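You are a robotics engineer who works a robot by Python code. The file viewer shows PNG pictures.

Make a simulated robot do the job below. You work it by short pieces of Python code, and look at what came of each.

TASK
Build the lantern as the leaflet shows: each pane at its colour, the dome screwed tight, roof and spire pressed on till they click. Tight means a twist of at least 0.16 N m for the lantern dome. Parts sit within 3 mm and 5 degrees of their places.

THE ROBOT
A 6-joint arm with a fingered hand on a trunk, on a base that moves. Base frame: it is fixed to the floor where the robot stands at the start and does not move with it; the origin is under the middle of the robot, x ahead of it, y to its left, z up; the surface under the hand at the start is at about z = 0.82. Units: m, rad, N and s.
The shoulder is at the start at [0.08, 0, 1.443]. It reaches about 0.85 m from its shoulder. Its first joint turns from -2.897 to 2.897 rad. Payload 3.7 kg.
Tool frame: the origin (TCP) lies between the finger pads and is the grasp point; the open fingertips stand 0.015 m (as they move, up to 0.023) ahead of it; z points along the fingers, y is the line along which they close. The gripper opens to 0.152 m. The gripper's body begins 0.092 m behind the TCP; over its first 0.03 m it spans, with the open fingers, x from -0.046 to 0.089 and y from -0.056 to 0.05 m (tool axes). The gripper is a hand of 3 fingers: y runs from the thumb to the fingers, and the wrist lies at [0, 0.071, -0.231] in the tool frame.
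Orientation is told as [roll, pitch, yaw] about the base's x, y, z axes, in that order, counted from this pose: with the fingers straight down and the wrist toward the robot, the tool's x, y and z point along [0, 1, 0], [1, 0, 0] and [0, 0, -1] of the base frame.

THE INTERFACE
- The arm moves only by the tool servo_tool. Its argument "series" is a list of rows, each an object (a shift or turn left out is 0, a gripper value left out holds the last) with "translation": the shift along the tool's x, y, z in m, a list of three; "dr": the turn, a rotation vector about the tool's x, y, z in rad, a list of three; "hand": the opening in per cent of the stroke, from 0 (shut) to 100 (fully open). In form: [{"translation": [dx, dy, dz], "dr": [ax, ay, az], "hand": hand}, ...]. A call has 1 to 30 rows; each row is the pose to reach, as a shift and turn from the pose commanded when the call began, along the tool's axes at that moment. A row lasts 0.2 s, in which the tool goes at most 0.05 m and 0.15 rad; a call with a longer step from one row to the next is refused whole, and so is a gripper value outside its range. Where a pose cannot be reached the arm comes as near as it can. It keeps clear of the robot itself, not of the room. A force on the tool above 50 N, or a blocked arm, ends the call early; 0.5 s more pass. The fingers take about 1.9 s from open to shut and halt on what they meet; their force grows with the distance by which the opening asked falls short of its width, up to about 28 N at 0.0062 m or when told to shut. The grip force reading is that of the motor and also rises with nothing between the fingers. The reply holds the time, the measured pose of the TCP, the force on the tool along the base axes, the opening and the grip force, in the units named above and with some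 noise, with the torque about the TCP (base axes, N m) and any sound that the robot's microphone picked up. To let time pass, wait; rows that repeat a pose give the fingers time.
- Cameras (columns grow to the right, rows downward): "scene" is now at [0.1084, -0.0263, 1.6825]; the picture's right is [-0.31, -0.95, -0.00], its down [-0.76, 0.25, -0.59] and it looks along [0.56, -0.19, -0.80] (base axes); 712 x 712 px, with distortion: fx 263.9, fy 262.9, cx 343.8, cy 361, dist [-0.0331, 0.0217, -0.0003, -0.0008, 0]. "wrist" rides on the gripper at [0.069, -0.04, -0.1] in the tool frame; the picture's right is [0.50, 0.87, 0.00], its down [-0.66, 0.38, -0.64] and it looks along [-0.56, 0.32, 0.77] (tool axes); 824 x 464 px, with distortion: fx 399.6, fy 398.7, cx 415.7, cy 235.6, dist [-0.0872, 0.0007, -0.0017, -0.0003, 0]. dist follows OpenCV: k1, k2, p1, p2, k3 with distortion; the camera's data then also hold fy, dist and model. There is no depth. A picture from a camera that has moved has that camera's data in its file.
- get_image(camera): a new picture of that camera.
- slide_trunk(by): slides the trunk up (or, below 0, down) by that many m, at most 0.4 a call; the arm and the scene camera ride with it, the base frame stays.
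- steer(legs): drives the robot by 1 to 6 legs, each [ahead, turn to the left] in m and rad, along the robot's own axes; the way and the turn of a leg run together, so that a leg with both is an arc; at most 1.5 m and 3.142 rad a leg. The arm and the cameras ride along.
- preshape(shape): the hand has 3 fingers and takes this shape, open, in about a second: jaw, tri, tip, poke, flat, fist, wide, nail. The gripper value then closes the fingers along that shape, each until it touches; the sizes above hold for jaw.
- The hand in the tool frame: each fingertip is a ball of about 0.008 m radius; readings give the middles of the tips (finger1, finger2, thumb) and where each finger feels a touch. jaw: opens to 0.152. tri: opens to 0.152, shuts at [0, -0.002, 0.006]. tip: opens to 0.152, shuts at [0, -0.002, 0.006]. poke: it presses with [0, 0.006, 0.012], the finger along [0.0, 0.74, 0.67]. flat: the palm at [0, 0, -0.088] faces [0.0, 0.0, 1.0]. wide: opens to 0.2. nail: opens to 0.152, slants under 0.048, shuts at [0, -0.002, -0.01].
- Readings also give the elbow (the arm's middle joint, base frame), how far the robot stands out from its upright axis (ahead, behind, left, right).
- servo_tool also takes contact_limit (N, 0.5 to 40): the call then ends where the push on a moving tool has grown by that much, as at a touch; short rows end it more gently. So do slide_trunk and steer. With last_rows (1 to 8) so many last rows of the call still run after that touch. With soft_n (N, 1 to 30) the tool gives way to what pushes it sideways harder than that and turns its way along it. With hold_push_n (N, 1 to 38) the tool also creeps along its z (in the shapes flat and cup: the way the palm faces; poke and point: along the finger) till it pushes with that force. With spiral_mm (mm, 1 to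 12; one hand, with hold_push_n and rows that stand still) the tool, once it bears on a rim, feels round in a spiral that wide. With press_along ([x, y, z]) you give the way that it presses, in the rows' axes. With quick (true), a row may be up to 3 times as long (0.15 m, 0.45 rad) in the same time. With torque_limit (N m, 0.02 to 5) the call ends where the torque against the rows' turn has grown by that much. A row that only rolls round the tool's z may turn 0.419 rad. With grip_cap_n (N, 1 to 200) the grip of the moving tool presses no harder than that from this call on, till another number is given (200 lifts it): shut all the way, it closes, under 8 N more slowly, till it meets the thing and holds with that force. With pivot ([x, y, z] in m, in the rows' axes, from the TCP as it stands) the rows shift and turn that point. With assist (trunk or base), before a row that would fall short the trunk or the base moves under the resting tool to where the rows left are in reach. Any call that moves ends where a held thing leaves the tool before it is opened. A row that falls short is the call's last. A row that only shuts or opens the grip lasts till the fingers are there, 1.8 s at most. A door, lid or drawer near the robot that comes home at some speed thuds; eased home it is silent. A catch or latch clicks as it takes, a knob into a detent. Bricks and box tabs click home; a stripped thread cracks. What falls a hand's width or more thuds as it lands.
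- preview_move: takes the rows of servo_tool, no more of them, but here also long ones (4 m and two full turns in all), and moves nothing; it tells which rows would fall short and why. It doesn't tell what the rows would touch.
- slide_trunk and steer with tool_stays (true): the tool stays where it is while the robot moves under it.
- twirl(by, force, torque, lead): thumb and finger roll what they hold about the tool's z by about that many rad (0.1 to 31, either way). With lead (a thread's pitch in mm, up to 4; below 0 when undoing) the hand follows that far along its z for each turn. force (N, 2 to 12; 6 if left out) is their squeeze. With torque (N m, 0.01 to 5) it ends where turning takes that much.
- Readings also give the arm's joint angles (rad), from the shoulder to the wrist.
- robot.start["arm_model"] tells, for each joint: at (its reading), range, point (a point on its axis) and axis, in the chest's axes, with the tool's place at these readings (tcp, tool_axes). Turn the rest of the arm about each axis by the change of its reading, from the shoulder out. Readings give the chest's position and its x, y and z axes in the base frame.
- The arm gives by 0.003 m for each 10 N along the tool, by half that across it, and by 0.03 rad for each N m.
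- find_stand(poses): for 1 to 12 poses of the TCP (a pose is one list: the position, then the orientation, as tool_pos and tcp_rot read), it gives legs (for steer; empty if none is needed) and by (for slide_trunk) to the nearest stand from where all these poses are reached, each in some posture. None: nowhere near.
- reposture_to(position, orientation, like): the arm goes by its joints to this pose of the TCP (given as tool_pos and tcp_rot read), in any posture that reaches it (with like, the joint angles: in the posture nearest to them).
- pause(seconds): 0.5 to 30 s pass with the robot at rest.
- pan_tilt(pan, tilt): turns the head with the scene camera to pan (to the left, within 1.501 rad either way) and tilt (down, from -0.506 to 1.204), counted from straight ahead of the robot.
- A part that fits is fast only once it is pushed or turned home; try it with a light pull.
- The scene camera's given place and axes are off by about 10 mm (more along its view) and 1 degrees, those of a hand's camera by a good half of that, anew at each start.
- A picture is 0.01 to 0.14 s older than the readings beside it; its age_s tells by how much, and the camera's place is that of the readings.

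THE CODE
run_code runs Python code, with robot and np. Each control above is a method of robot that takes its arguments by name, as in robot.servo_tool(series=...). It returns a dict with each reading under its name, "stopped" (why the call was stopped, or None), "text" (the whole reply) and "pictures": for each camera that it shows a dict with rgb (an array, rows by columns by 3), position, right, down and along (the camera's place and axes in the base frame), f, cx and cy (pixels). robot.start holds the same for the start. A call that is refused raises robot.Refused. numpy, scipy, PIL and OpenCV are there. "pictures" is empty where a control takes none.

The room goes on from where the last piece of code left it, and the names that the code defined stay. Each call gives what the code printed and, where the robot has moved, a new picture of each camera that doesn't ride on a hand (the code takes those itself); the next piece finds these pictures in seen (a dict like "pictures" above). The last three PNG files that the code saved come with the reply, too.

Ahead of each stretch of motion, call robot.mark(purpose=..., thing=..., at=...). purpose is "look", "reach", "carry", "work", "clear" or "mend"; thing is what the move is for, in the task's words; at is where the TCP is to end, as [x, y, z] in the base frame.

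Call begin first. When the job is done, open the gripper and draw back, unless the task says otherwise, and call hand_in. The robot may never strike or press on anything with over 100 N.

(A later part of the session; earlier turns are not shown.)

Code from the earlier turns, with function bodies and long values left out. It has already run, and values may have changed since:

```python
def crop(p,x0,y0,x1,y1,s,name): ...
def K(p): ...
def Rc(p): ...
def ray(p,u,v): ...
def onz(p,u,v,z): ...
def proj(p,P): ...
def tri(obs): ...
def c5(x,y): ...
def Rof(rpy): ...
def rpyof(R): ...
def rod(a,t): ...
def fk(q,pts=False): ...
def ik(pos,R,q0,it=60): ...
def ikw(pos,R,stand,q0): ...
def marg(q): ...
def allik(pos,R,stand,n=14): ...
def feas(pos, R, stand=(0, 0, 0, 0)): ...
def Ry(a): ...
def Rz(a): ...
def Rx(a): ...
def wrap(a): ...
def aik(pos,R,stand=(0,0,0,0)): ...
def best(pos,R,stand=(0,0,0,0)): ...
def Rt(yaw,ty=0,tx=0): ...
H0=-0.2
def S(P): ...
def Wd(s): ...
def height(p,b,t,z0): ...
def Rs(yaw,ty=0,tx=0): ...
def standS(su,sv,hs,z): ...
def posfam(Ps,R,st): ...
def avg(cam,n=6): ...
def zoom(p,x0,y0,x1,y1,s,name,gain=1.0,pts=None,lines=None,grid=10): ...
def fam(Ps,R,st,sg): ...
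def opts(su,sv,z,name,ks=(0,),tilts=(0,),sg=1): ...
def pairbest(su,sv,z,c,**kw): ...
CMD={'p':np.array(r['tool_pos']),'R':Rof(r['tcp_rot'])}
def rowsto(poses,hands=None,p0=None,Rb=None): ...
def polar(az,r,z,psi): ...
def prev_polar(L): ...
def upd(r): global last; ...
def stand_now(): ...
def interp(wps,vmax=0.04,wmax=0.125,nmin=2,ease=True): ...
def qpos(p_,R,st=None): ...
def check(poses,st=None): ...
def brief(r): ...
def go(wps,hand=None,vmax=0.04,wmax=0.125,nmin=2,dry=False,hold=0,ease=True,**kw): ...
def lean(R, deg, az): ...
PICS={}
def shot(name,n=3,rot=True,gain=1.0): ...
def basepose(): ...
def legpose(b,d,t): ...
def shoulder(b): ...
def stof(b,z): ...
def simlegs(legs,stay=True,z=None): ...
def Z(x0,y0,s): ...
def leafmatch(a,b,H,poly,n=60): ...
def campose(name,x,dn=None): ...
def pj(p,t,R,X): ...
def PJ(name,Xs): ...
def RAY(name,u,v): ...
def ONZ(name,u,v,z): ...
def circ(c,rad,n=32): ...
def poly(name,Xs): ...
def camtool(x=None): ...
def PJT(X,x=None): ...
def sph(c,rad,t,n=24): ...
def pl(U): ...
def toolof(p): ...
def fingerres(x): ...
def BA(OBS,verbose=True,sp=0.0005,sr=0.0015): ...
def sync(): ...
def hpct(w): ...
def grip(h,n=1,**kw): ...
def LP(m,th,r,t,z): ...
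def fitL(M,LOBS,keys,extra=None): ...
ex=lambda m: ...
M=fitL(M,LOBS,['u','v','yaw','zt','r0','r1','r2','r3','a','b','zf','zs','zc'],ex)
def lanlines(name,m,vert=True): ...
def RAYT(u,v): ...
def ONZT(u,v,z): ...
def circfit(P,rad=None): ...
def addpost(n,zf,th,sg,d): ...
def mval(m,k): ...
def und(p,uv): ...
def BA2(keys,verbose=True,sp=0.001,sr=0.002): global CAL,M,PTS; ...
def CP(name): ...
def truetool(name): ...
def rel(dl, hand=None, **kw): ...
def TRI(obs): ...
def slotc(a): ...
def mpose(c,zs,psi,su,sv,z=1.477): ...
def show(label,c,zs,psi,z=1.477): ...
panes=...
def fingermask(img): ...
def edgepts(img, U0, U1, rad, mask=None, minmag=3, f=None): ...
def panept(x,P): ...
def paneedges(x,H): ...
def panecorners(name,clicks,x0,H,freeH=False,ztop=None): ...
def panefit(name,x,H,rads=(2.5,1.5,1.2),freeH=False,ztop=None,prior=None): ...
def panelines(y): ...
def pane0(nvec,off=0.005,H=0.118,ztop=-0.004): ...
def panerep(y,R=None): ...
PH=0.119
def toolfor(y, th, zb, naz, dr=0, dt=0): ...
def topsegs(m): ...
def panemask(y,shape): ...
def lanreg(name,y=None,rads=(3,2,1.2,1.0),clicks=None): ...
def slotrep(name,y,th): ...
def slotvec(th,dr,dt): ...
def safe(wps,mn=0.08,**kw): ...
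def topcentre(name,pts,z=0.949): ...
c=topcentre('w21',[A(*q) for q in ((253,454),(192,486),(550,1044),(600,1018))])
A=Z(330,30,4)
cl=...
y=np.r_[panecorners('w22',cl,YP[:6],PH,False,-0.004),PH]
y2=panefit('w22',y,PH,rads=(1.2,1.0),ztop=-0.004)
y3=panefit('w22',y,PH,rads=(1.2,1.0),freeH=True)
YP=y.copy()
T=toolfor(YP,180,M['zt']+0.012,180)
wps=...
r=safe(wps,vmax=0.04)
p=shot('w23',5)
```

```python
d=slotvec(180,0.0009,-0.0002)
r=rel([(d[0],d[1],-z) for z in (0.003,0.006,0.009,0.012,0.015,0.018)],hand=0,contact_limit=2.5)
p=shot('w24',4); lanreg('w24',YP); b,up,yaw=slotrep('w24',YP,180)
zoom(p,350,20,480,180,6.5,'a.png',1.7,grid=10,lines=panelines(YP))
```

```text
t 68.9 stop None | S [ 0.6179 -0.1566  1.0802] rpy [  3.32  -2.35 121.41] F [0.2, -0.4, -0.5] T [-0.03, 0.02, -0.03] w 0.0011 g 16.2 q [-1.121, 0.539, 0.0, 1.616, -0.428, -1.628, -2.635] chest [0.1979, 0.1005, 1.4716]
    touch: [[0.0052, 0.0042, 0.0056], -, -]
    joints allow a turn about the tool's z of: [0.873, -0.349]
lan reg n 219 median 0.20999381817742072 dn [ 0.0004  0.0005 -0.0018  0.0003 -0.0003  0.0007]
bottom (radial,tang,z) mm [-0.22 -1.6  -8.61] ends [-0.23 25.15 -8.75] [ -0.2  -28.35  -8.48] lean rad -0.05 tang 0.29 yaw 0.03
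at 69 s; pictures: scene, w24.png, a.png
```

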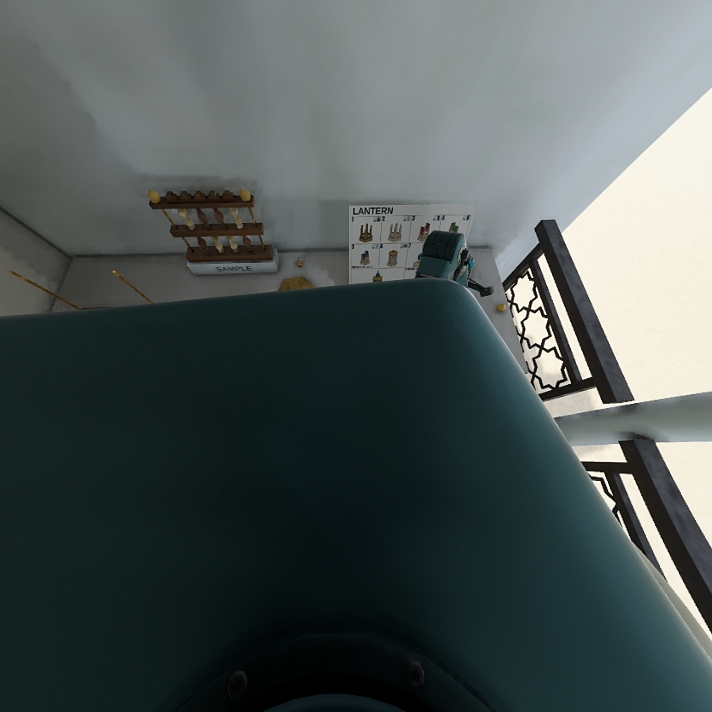

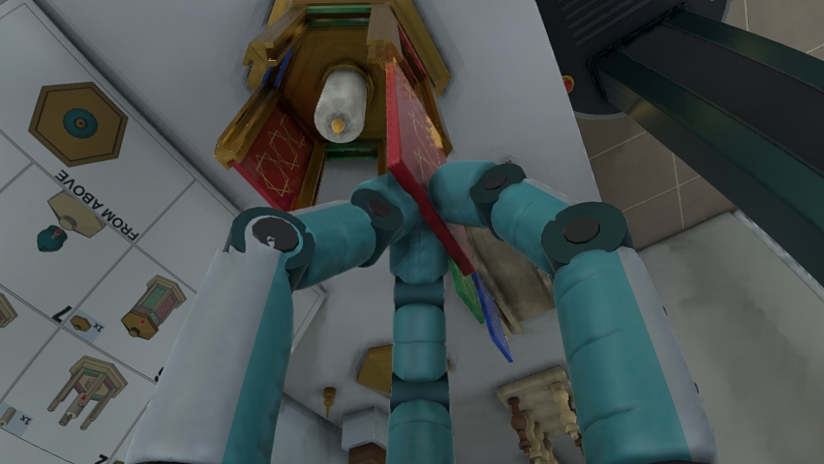

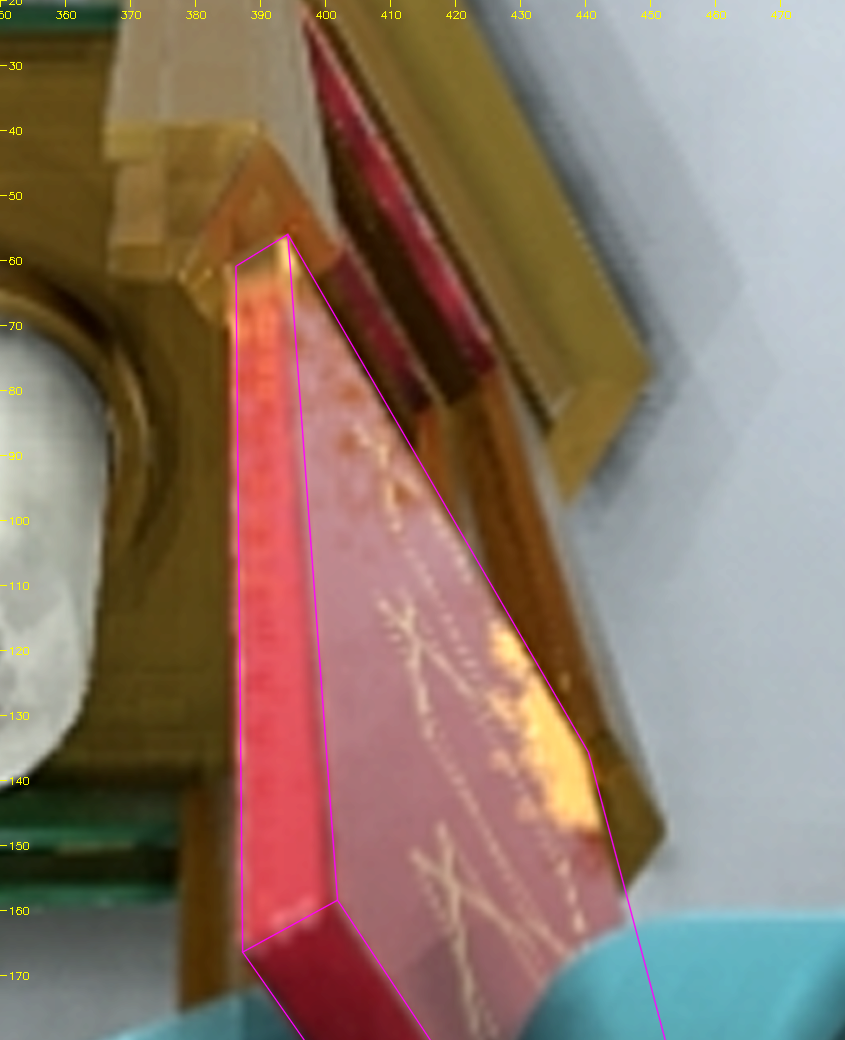

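```python
def slidedown(th,b,up,stop=0.0,lim=3):
    top=b+up*PH; d=slotvec(th,-top[0],-top[1]); depth=0.1204+b[2]-stop
    sync(); q=qpos(CMD['p']-[0,0,depth+0.003],CMD['R']); print('corr',d,'depth',depth,q); assert q is not None and marg(q)>0.05 and q[3]>0.3
    zs=list(np.linspace(0,depth-0.008,6)[1:])+[depth-0.004,depth-0.002,depth]+([depth+0.002,depth+0.004] if stop==0 else [])
    return rel([(d[0]*min(1,z/0.04),d[1]*min(1,z/0.04),-z) for z in zs],hand=0,contact_limit=lim)
r=slidedown(180,b,up)
p=shot('w25',4); lanreg('w25',YP); slotrep('w25',YP,180)
zoom(p,300,90,530,320,4,'a.png',1.7,grid=10)
```

```text
corr [-0.0003 -0.001 ] depth 0.11178521183730365 [-1.1193  0.4486  0.      1.3222 -0.4465 -1.2789 -2.4726]
t 74.7 stop stopped in row 10: the force on the tool changed by as much as was asked; the commanded pose now lies on the row's line, as far along as the tool got | S [ 0.618  -0.1573  0.9679] rpy [  3.32  -2.23 121.41] F [-0.2, -0.5, 0.4] T [-0.02, -0.01, 0.04] w 0.0013 g 15.6 q [-1.119, 0.45, 0.0, 1.326, -0.445, -1.285, -2.478] chest [0.1976, 0.1008, 1.4716]
    touch: [[0.0055, 0.0048, 0.0063], -, -]
    joints allow a turn about the tool's z of: [1.396, -0.349]
    stopped in row 10: the force on the tool changed by as much as was asked; the commanded pose now lies on the row's line, as far along as the tool got
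lan reg n 285 median 0.2604932567527248 dn [ 0.0013  0.0003 -0.0022  0.0018  0.0005 -0.0001]
bottom (radial,tang,z) mm [  -0.03   -0.51 -120.35] ends [  -0.06   26.24 -120.49] [   0.01  -27.27 -120.2 ] lean rad -0.15 tang 0.31 yaw 0.07
at 75 s; pictures: scene, w25.png, a.png
```

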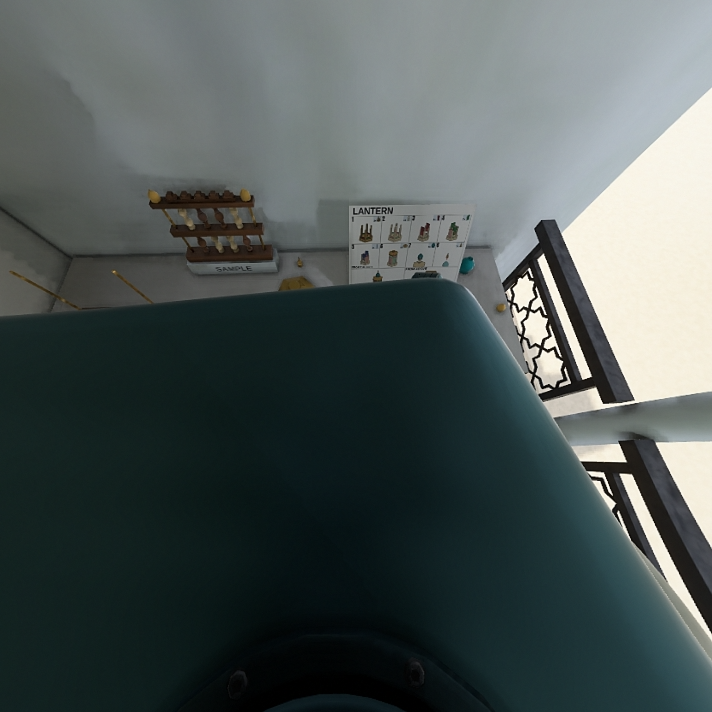

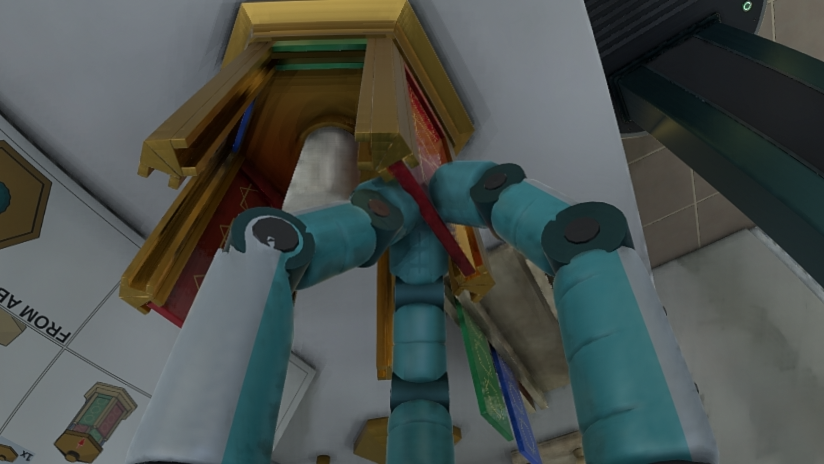

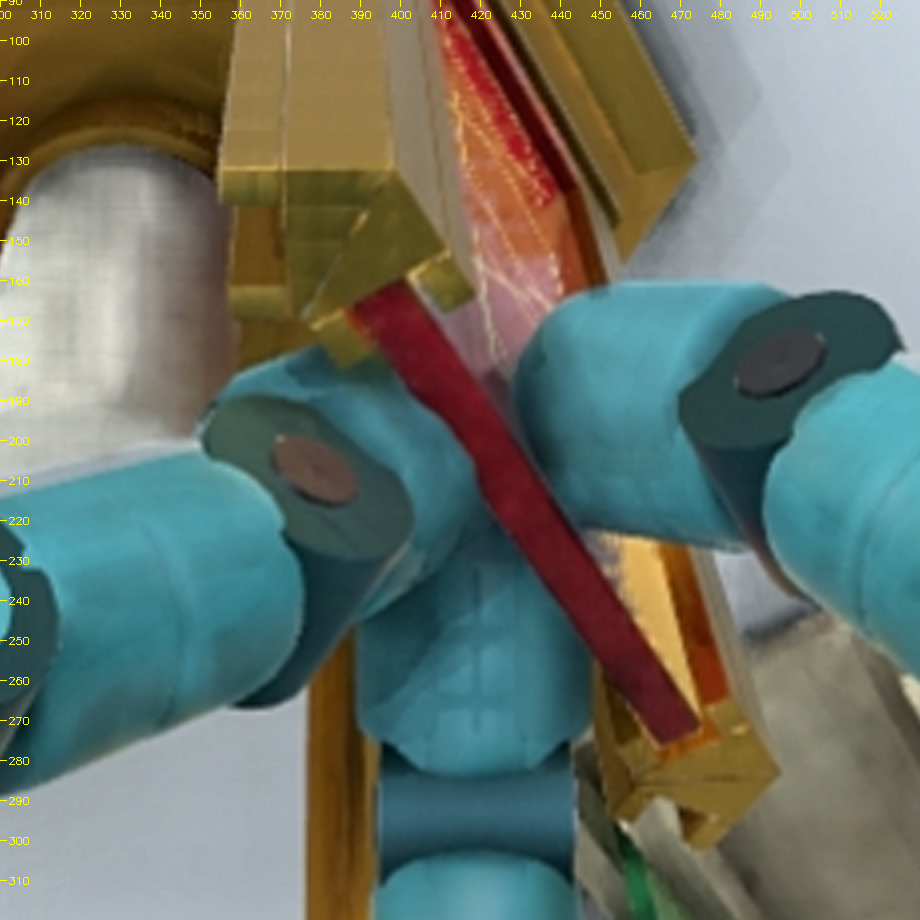

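```python
robot.mark(purpose='clear',thing='red pane',at=Wd([0.618,-0.157,0.995]).tolist())
r=grip(hpct(0.017))
r=rel([(0,0,0.008),(0,0,0.028)])
SV=np.arange(-0.16,0.37,0.04)
def show(label,c,zs,psi,z=1.472):
    print(label,psi,' sv:',' '.join('%3d'%round(s*100) for s in SV))
    for su in (0.12,0.16,0.2,0.24,0.28,0.32):
        print('   su %.2f   '%su+' '*(len(label)-5),' '.join('  .' if (m:=mpose(c,zs,psi,su,sv,z))<0 else '%3d'%(m*100) for sv in SV))
for n in ('gB','gF'):
    for psi in (60,180): show('pick '+n,panes[n],(0.944,1.0),psi)
for a in (60,240):
    for psi in (60.8,120.8): show('slot%3d'%a,slotc(a),(0.965,1.097),psi)
```

```text
t 76.0 stop None | S [ 0.618  -0.1574  0.9675] rpy [  3.32  -2.35 121.41] F [-0.2, 0.0, -1.1] T [-0.01, 0.02, -0.01] w 0.0165 g 0.1 q [-1.119, 0.45, 0.0, 1.326, -0.445, -1.283, -2.477] chest [0.1978, 0.1007, 1.4716]
    mean force: [-0.15, 0.26, 0.73]
    joints allow a turn about the tool's z of: [1.396, -0.349]
[[0.0156, 0.0093, 0.0054], [-0.0138, 0.0074, 0.0057], [-0.0002, -0.0167, 0.0065]]
t 76.8 stop None | S [ 0.6168 -0.1566  0.995 ] rpy [  3.21  -2.23 121.41] F [0.2, 0.7, -1.0] T [-0.01, -0.01, -0.01] w 0.0165 g 0.0 q [-1.119, 0.459, 0.0, 1.419, -0.435, -1.374, -2.522] chest [0.1976, 0.1007, 1.4716]
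    joints allow a turn about the tool's z of: [1.745, -0.349]
pick gB 60  sv: -16 -12  -8  -4   0   4   8  12  16  20  24  28  32  36
   su 0.12        .   .   .   .   .   .   .   .   .   .   .   .   .   .
   su 0.16        .   .   .   .   .   .   .   .   .   .   .   .   .   .
   su 0.20        .   .   .   .   .   .   .   .   4  11  18  27   .   .
   su 0.24        .   .   .   .   .   .   .   .   .   3  10  18  27  37
   su 0.28        .   .   .   .   .   .   .   .   .   .   5  12  20  29
   su 0.32        .   .   .   .   .   .   .   .   .   .   2   9  17  25
pick gB 180  sv: -16 -12  -8  -4   0   4   8  12  16  20  24  28  32  36
   su 0.12       33  23  14   5   .   .   .   .   .   .   .   .   .   .
   su 0.16       32  23  14   5   .   .   .   .   .   .   .   .   .   .
   su 0.20       33  24  15   6   .   .   .   .   .   .   .   .   .   .
   su 0.24       35  26  17   7   .   .   .   .   .   .   .   .   .   .
   su 0.28       38  29  20   9   .   .   .   .   .   .   .   .   .   .
   su 0.32       42  33  23  12   0   .   .   .   .   .   .   .   .   .
pick gF 60  sv: -16 -12  -8  -4   0   4   8  12  16  20  24  28  32  36
   su 0.12        .   .   .   .   .   .   .   .   .   .   .   .   4  10
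   su 0.16        .   .   .   .   .   .   .   .   .   .   .   .   .   3
   su 0.20        .   .   .   .   .   .   .   .   .   .   .   .   .   .
   su 0.24        .   .   .   .   .   .   .   .   .   .   .   .   .   .
   su 0.28        .   .   .   .   .   .   .   .   .   .   .   .   .   .
   su 0.32        .   .   .   .   .   .   .   .   .   .   .   .   .   .
pick gF 180  sv: -16 -12  -8  -4   0   4   8  12  16  20  24  28  32  36
   su 0.12        .  61  51  42  33  24  15   5   .   .   .   .   .   .
   su 0.16       71  61  52  44  35  26  17   7   .   .   .   .   .   .
   su 0.20       66  62  55  47  38  29  19   9   .   .   .   .   .   .
   su 0.24       57  54  53  51  42  33  23  12   .   .   .   .   .   .
   su 0.28       49  47  46  46  48  38  28  16   2   .   .   .   .   .
   su 0.32       42  40  39  40  43  37  30  21   5   .   .   .   .   .
slot 60 60.8  sv: -16 -12  -8  -4   0   4   8  12  16  20  24  28  32  36
   su 0.12        .   .   .   .   .   .   .   .   .   .   .   .   .   .
   su 0.16        .   .   .   .   .   .   .   .   .   .   .   .   .   .
   su 0.20        .   .   .   .   .   .   .   .   .   .   .   .   .   .
   su 0.24        .   .   .   .   .   .   .   .   8   .   .   .   .   .
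   su 0.28        .   .   .   .   .   .   .   .   1   9  19   .   .   .
   su 0.32        .   .   .   .   .   .   .   .   .   4  13  22   .   .
slot 60 120.8  sv: -16 -12  -8  -4   0   4   8  12  16  20  24  28  32  36
   su 0.12        .   .  35  38  31   .   .   .   .   .   .   .   .   .
   su 0.16       28  30  33  37  41  46  52  51  36   .   .   .   .   .
   su 0.20       18  21  24  28  32  37  42  44  40  36  31   .   .   .
   su 0.24        9  13  16  20  25  30  35  38  33  29  25  21   .   .
   su 0.28        2   6  10  14  18  23  28  32  27  22  18  14  11   .
   su 0.32        .   .   4   8  13  18  23  26  21  16  12   8   4   1
slot240 60.8  sv: -16 -12  -8  -4   0   4   8  12  16  20  24  28  32  36
   su 0.12        .   .   .   .   .   .   .   .   .   .   .   .   .   .
   su 0.16        .   .   .   .   0   .   .   .   .   .   .   .   .   .
   su 0.20        .   .   .   .   .   0   8   .   .   .   .   .   .   .
   su 0.24        .   .   .   .   .   .   2  11  20   .   .   .   .   .
   su 0.28        .   .   .   .   .   .   .   6  15  25   .   .   .   .
   su 0.32        .   .   .   .   .   .   .   3  11  20  31   .   .   .
slot240 120.8  sv: -16 -12  -8  -4   0   4   8  12  16  20  24  28  32  36
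   su 0.12       31  35  40  45  51  47  43   .   .   .   .   .   .   .
   su 0.16       23  27  31  36  42  40  35  32  28   .   .   .   .   .
   su 0.20       15  20  24  29  35  34  29  25  21  18   .   .   .   .
   su 0.24        9  14  18  23  29  28  23  19  14  11   7   .   .   .
   su 0.28        4   9  14  19  24  22  17  12   8   4   1   .   .   .
   su 0.32        .   5  10  15  20  16  11   6   2   .   .   .   .   .
at 77 s; pictures: scene
```

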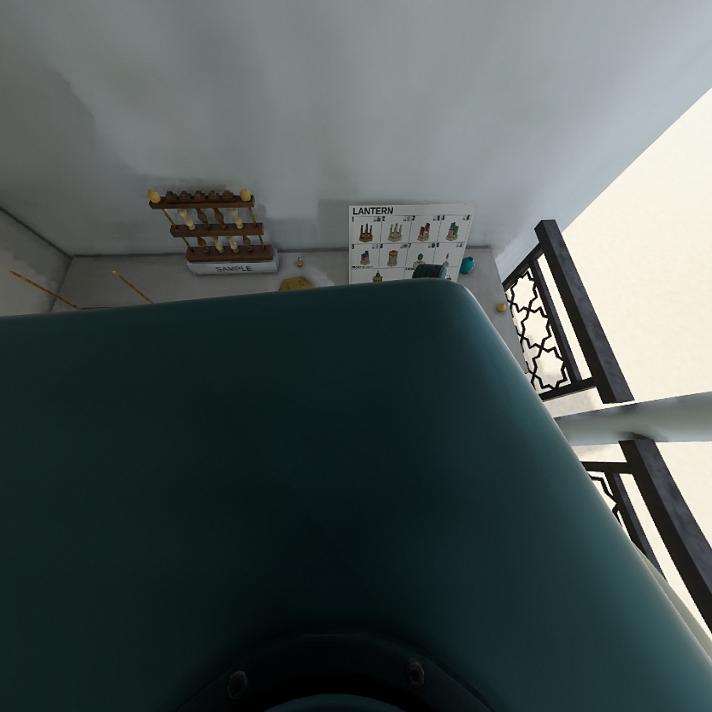

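```python
def qm(c,zz,R,su,sv,z):
    q=qpos(Wd([c[0],c[1],zz]),R,standS(su,sv,0,z))
    if q is None: return -1
    return min(marg(q),q[3]-0.35)
def planpane(n,a,su,sv,tilts=(0,)):
    out=[]
    for k in (0,-60,-120):
      for t in tilts:
        Rp=Rz(H0)@Rx(np.radians(t))@Rt(180.7+k)
        m0=max(min(qm(panes[n],zz,Rp,su,sv,z) for zz in (0.944,1.0)) for z in (1.472,1.42))
        for rot in (a,a+180):
            R=Rz(np.radians(rot))@Rp
            mt=min(qm(slotc(a),zz,R,su,sv,1.472) for zz in (1.1,1.075)); mb=qm(slotc(a),0.965,R,su,sv,1.472)
            out.append((round(min(m0,mt),2),'arm' if mb>0.03 else 'trunk',180+k,t,int(np.degrees(wrap(np.radians(rot))))))
    return max(out)
for su,sv in ((0.181,0.055),(0.2,0.1),(0.2,0.22),(0.2,0.26),(0.24,0.24),(0.24,0.28),(0.18,-0.02),(0.22,0.0)):
    print(su,sv)
    for n,a in (('gF',240),('gF',60),('gB',60),('gB',240),('bF',120),('bF',300),('bB',120),('bB',300)):
        x=planpane(n,a,su,sv);y_=planpane(n,a,su,sv,(-12,12))
        if max(x[0],y_[0])>0: print('   ',n,a,x,y_)
```

```text
0.181 0.055
    gF 240 (np.float64(0.07), 'arm', 180, 0, -120) (np.float64(0.11), 'trunk', 180, -12, -120)
    gF 60 (np.float64(0.02), 'trunk', 180, 0, -120) (np.float64(0.04), 'arm', 180, 12, -120)
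    bF 120 (np.float64(0.03), 'arm', 180, 0, -59) (np.float64(0.05), 'arm', 180, -12, -59)
    bF 300 (np.float64(0.03), 'arm', 180, 0, -59) (np.float64(0.21), 'trunk', 120, 12, -59)
    bB 120 (np.float64(0.01), 'arm', 180, 0, -59) (np.float64(0.04), 'arm', 180, -12, -59)
    bB 300 (np.float64(0.02), 'trunk', 120, 0, -59) (np.float64(0.21), 'trunk', 120, 12, -59)
0.2 0.1
    gF 240 (np.float64(0.13), 'arm', 180, 0, -120) (np.float64(0.1), 'arm', 180, 12, -120)
    gF 60 (np.float64(0.05), 'trunk', 180, 0, -120) (np.float64(0.08), 'arm', 180, 12, -120)
    bF 300 (np.float64(0.05), 'trunk', 120, 0, -59) (np.float64(0.26), 'trunk', 120, 12, -59)
    bB 300 (np.float64(0.05), 'trunk', 120, 0, -59) (np.float64(0.26), 'trunk', 120, 12, -59)
0.2 0.22
    gB 60 (np.float64(0.15), 'arm', 60, 0, 59) (np.float64(0.17), 'trunk', 60, 12, 59)
    gB 240 (np.float64(0.15), 'trunk', 60, 0, 60) (np.float64(0.16), 'arm', 60, -12, 60)
    bF 120 (np.float64(0.19), 'trunk', 120, 0, -59) (np.float64(0.22), 'trunk', 120, -12, -59)
    bB 120 (np.float64(0.19), 'trunk', 120, 0, -59) (np.float64(0.22), 'trunk', 120, -12, -59)
0.2 0.26
    gB 60 (np.float64(0.23), 'trunk', 60, 0, 59) (np.float64(0.24), 'arm', 60, -12, 59)
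    gB 240 (np.float64(0.14), 'trunk', 60, 0, 60) (np.float64(0.14), 'arm', 60, -12, 60)
    bF 120 (np.float64(0.3), 'trunk', 120, 0, -59) (np.float64(0.28), 'arm', 120, 12, -59)
    bB 120 (np.float64(0.3), 'trunk', 120, 0, -59) (np.float64(0.28), 'arm', 120, 12, -59)
0.24 0.24
    gB 60 (np.float64(0.11), 'arm', 60, 0, 59) (np.float64(0.13), 'arm', 60, -12, 59)
    gB 240 (np.float64(0.08), 'arm', 60, 0, 60) (np.float64(0.09), 'trunk', 60, 12, 60)
    bF 120 (np.float64(0.16), 'arm', 120, 0, -59) (np.float64(0.18), 'trunk', 120, -12, -59)
    bB 120 (np.float64(0.16), 'arm', 120, 0, -59) (np.float64(0.18), 'trunk', 120, -12, -59)
0.24 0.28
    gB 60 (np.float64(0.19), 'arm', 60, 0, 59) (np.float64(0.21), 'arm', 60, -12, 59)
    gB 240 (np.float64(0.05), 'trunk', 60, 0, 60) (np.float64(0.05), 'arm', 60, -12, 60)
    bF 120 (np.float64(0.27), 'trunk', 120, 0, -59) (np.float64(0.29), 'trunk', 120, -12, -59)
    bB 120 (np.float64(0.27), 'trunk', 120, 0, -59) (np.float64(0.29), 'trunk', 120, -12, -59)
0.18 -0.02
    bF 120 (np.float64(0.22), 'arm', 180, 0, -59) (np.float64(0.2), 'arm', 180, 12, -59)
    bF 300 (np.float64(0.22), 'arm', 180, 0, -59) (np.float64(0.23), 'arm', 180, -12, -59)
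    bB 120 (np.float64(0.18), 'arm', 180, 0, -59) (np.float64(0.19), 'arm', 180, -12, -59)
    bB 300 (np.float64(0.18), 'arm', 180, 0, -59) (np.float64(0.21), 'arm', 180, -12, -59)
0.22 0.0
    bF 120 (np.float64(0.19), 'arm', 180, 0, -59) (np.float64(0.18), 'arm', 180, 12, -59)
    bF 300 (np.float64(0.2), 'arm', 180, 0, -59) (np.float64(0.21), 'arm', 180, -12, -59)
    bB 120 (np.float64(0.15), 'arm', 180, 0, -59) (np.float64(0.14), 'arm', 180, -12, -59)
    bB 300 (np.float64(0.15), 'arm', 180, 0, -59) (np.float64(0.17), 'arm', 180, -12, -59)
at 77 s; pictures: none, as the robot has not moved
```

```python
robot.mark(purpose='reach',thing='green pane',at=Wd([0.577,0.204,0.9455]).tolist())
sync()
r=safe([(Wd([0.608,-0.11,1.015]),Rs(126)),(Wd([0.58,0.17,1.01]),Rs(174)),(Wd([0.5765,0.204,0.985]),Rs(180.8))],hand=hpct(0.034))
p=shot('w26',4); print(S(toolof(p)[0]))
zoom(p,350,20,480,220,5.5,'a.png',1.6,grid=10)
```

```text
min margin 0.24
t 79.4 stop None | S [0.5755 0.2048 0.9854] rpy [   0.29    0.06 -179.29] F [0.4, -0.6, 0.0] T [0.0, -0.03, -0.01] w 0.0327 g 0.1 q [-1.902, 0.197, 0.0, 1.778, -0.271, -1.33, -2.752] chest [0.1978, 0.1007, 1.4716]
    joints allow a turn about the tool's z of: [1.396, -0.175]
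[0.5747 0.2056 0.986 ]
at 79 s; pictures: scene, w26.png, a.png
```

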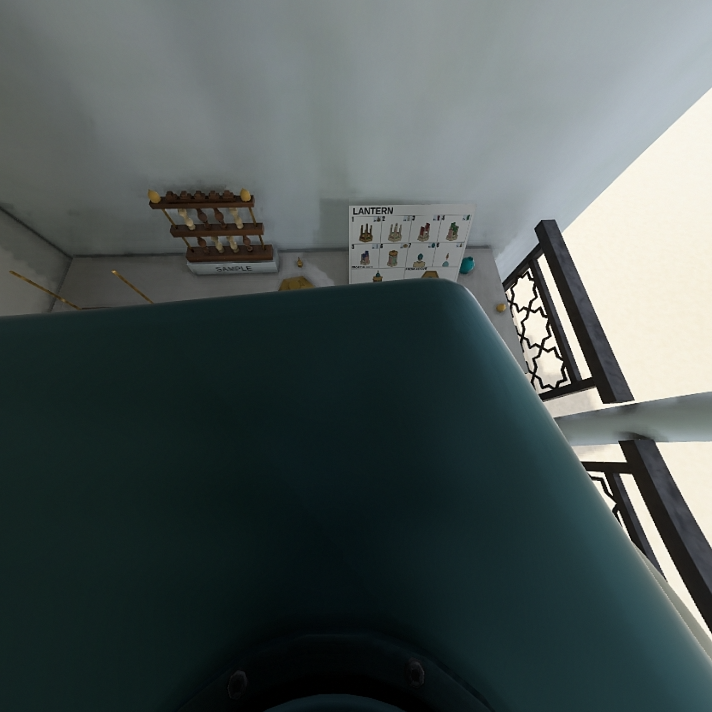

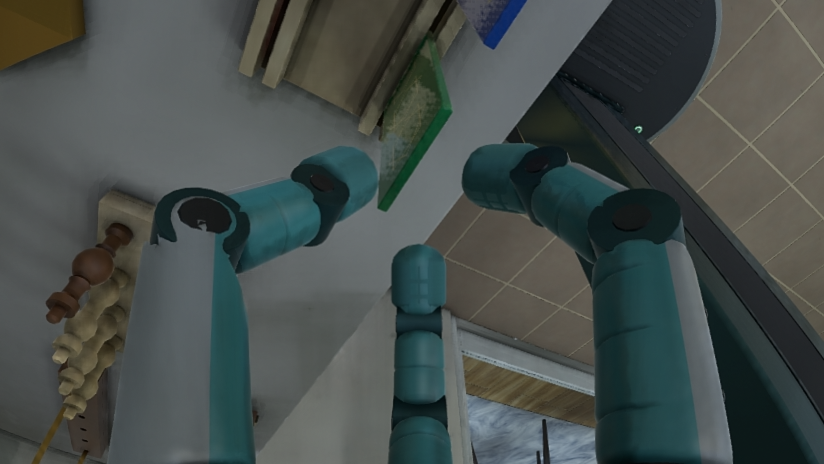

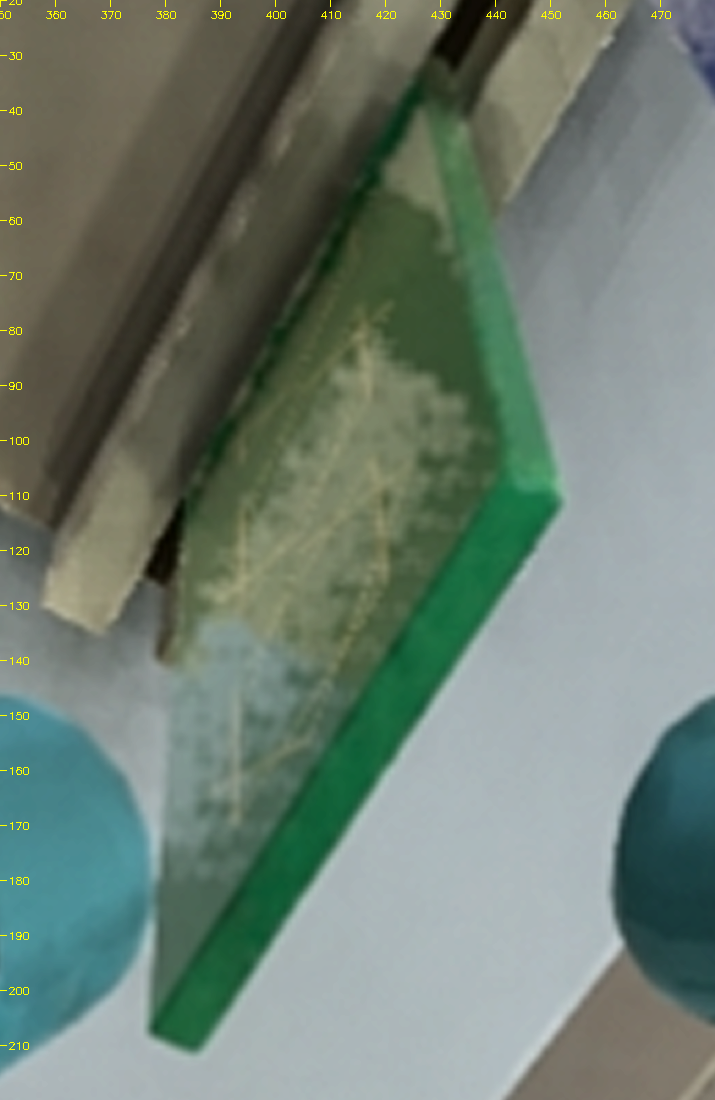

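```python
A=Z(350,20,5.5)
c=topcentre('w26',[A(*q) for q in ((503,470),(565,499),(195,1055),(146,1031))])
sync()
r=safe([(Wd([c[0]-0.003,c[1],0.9455]),Rs(180.8))],hand=hpct(0.03),vmax=0.016)
r=grip(0,2,grip_cap_n=16)
robot.mark(purpose='carry',thing='green pane',at=Wd([0.64,-0.203,0.966]).tolist())
if r['grip_force']>5:
    r=rel([(0,0,0.006),(0,0,0.018),(0,0,0.036),(0,0,0.055)],hand=0)
p=shot('w27',4)
zoom(p,330,30,510,300,4.2,'a.png',1.6,grid=20,lines=None)
```

```text
[[0.581  0.1779 0.949 ]
 [0.5762 0.1775 0.949 ]
 [0.5758 0.2318 0.949 ]
 [0.5803 0.2316 0.949 ]] [0.5783 0.2047 0.949 ]
min margin 0.26
t 80.7 stop None | S [0.5756 0.2033 0.943 ] rpy [   0.34   -0.06 -179.17] F [0.3, -0.4, 0.3] T [0.01, 0.0, 0.03] w 0.0297 g 0.0 q [-1.899, 0.175, 0.0, 1.649, -0.283, -1.187, -2.716] chest [0.1978, 0.1006, 1.4716]
    joints allow a turn about the tool's z of: [1.571, -0.175]
t 82.2 stop None | S [0.5759 0.2035 0.9428] rpy [   0.29   -0.06 -179.17] F [-0.4, 0.1, 0.1] T [-0.01, -0.02, -0.01] w 0.006 g 14.3 q [-1.899, 0.176, 0.0, 1.649, -0.283, -1.185, -2.714] chest [0.198, 0.1006, 1.4716]
    mean force: [0.21, 0.26, 0.11]
    touch: [-, [-0.0074, -0.002, 0.0069], [0.0, -0.0071, 0.0066]]
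    joints allow a turn about the tool's z of: [1.571, -0.175]
[[0.01, 0.0062, 0.0055], [-0.0084, 0.0045, 0.0081], [-0.0003, -0.0137, 0.0058]]
t 83.5 stop None | S [0.5767 0.2028 0.9978] rpy [   0.29    0.06 -179.17] F [0.3, 0.5, 0.2] T [0.0, -0.01, -0.02] w 0.0068 g 15.7 q [-1.899, 0.209, 0.0, 1.815, -0.265, -1.375, -2.77] chest [0.1979, 0.1006, 1.4716]
    touch: [[0.0039, -0.0001, 0.0056], [-0.0035, 0.0006, 0.0048], [-0.0001, -0.0069, 0.0056]]
    joints allow a turn about the tool's z of: [1.222, -0.175]
at 83 s; pictures: scene, w27.png, a.png
```

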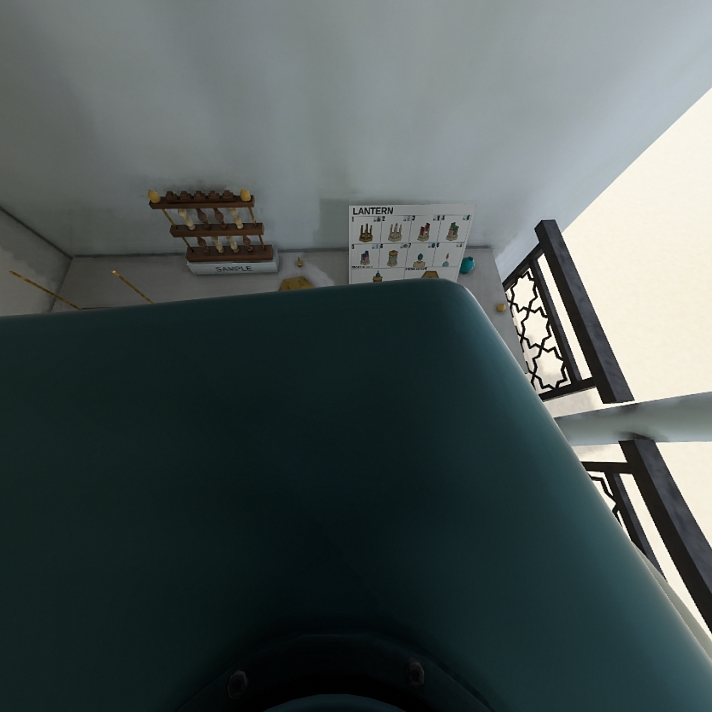

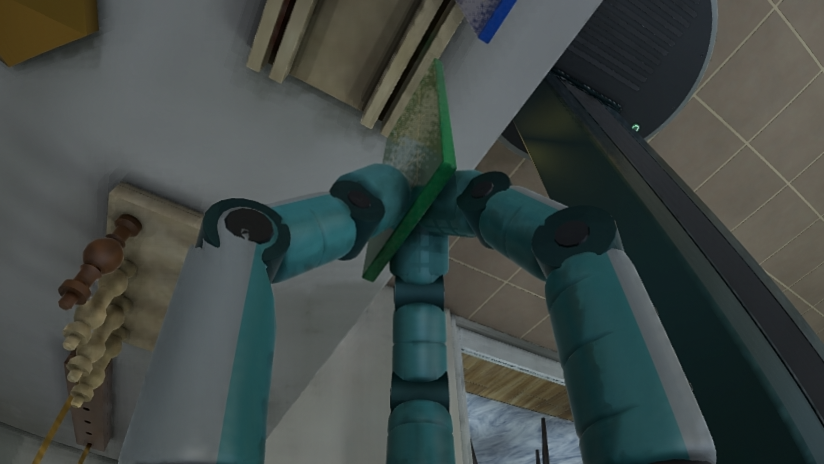

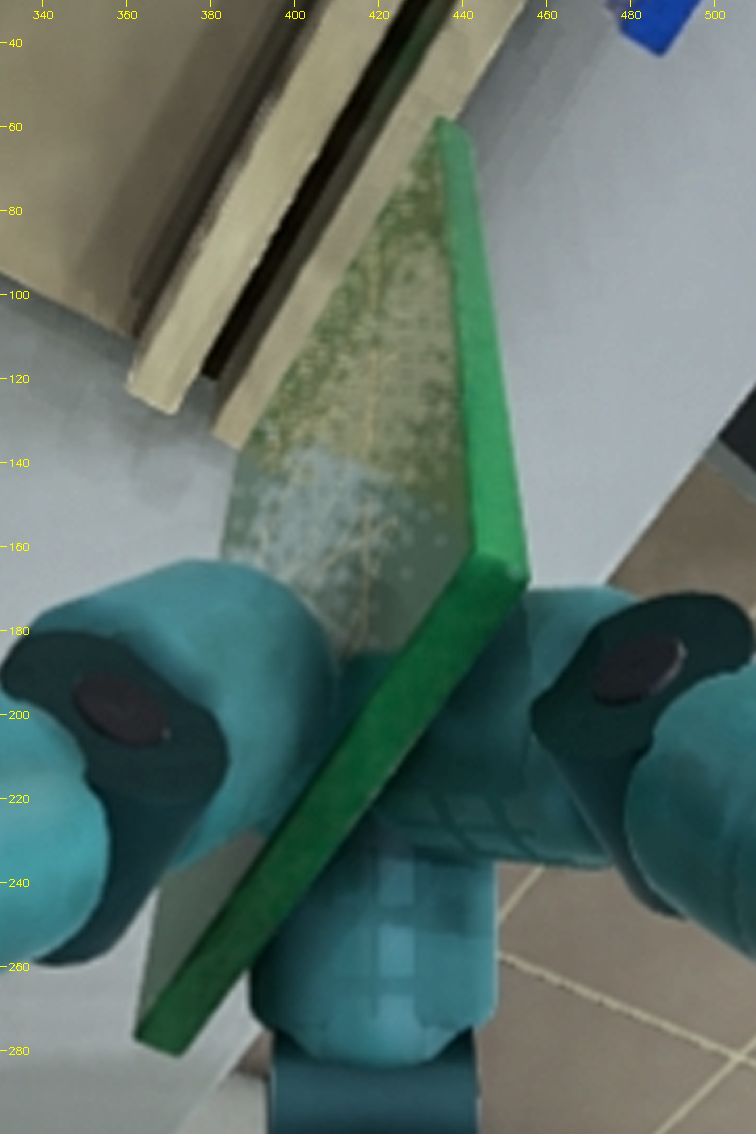

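```python
A=Z(330,30,4.2)
cl=[((1,-1,1),A(475,550)),((-1,-1,1),A(531,580)),((1,1,1),A(133,1039)),((-1,1,1),A(179,1058)),((1,-1,0),A(439,114)),((-1,-1,0),A(469,130))]
y=np.r_[panecorners('w27',cl,pane0((0,-1),0.003),PH,False,-0.0055),PH];panerep(y)
y2=panefit('w27',y,PH,rads=(1.2,1.0),ztop=-0.0055);panerep(y2)
zoom(PICS['w27'],340,40,490,290,5,'c.png',1.6,grid=20,lines=panelines(y))
YP=y.copy()
T=toolfor(YP,240,M['zt']+0.012,240);print(S(T[0]),np.degrees(rpyof(Rz(-H0)@T[1])))
print(qpos(*T),qpos(T[0]-[0,0,0.13],T[1]))
sync()
wps=[(Wd([0.583,0.2,1.07]),Rs(172)),(Wd([0.63,0.12,1.1]),Rs(146)),(Wd([0.68,-0.03,1.106]),Rs(105)),(Wd([0.665,-0.15,1.106]),Rs(73)),T]
print(check(interp(wps)))
```

```text
[-0.7 -0.3  0.5  0.6 -0.6 -0.7  0.9 -0.  -0.5 -0.5  0.3  0.7 -0.8]
bottom in tool [-0.0019 -0.0016  0.1126] top [ 0.0005 -0.0059 -0.0063] normal az in tool -89.56 lean normal 2.08 lean in plane -1.16
pane fit n 229 median 0.16984561540664514 H 0.119 top z -0.005979058369103327
bottom in tool [-0.0031 -0.0012  0.1129] top [ 0.0003 -0.0058 -0.006 ] normal az in tool -89.58 lean normal 2.25 lean in plane -1.61
[ 0.6427 -0.1982  1.0949] [ 1.1781  2.0738 61.2956]
[-1.1155  0.8466  0.      1.0517 -0.781  -1.9207 -1.7088] [-1.1155  0.9345  0.      0.3634 -0.7265 -1.4765 -1.2978]
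0.25(6) 0.27(6) 0.32(5) 0.28(5) 0.26(5) 0.24(5) 0.23(5) 0.22(5) 0.21(5) 0.20(5) 0.20(5) 0.19(5) 0.18(5) 0.16(5) 0.14(5) 0.11(5) 0.10(5) 0.09(5) 0.09(5)
at 83 s; pictures: c.png
```

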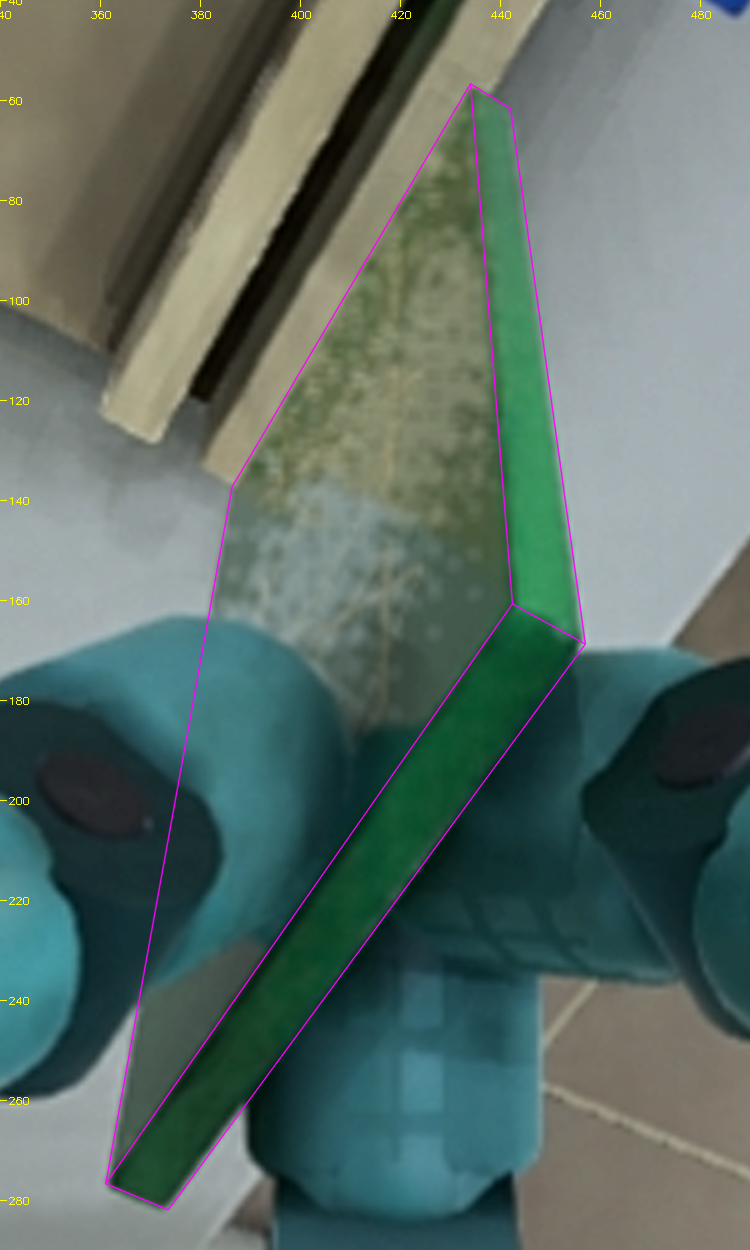

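```python
r=safe(wps,vmax=0.04,mn=0.05)
p=shot('w28',5)
lanreg('w28',YP);b,up,yaw=slotrep('w28',YP,240)
y2=panefit('w28',YP,PH,rads=(1.2,1.0),ztop=-0.0055);slotrep('w28',y2,240)
zoom(p,200,0,500,200,4.5,'a.png',1.7,grid=10,lines=panelines(YP)+lanlines('w28',M,False))
zoom(p,360,20,480,170,7,'b.png',1.7,grid=10)
```

```text
min margin 0.09
t 87.8 stop None | S [ 0.6449 -0.2006  1.0925] rpy [ 1.32  2.01 61.59] F [0.5, 0.0, 0.0] T [-0.01, 0.0, 0.01] w 0.0058 g 16.1 q [-1.115, 0.85, 0.0, 1.037, -0.777, -1.911, -1.705] chest [0.1979, 0.1003, 1.4716]
    touch: [[0.0038, -0.0004, 0.0053], [-0.0036, -0.0004, 0.0046], [0.0002, -0.0069, 0.0066]]
    joints allow a turn about the tool's z of: [0.175, -1.396]
lan reg n 235 median 0.14719962703151415 dn [ 0.0013 -0.0012 -0.0007  0.0001 -0.0003 -0.001 ]
bottom (radial,tang,z) mm [0.2  2.63 7.93] ends [ 0.08 29.38  7.86] [  0.31 -24.12   8.  ] lean rad 0.13 tang 0.15 yaw 0.25
pane fit n 226 median 0.16524195774465458 H 0.119 top z -0.005759961478503439
bottom (radial,tang,z) mm [-0.24  3.22  7.41] ends [-0.41 29.97  7.44] [ -0.07 -23.53   7.38] lean rad 0.28 tang -0.06 yaw 0.37
at 88 s; pictures: scene, w28.png, a.png, b.png
```

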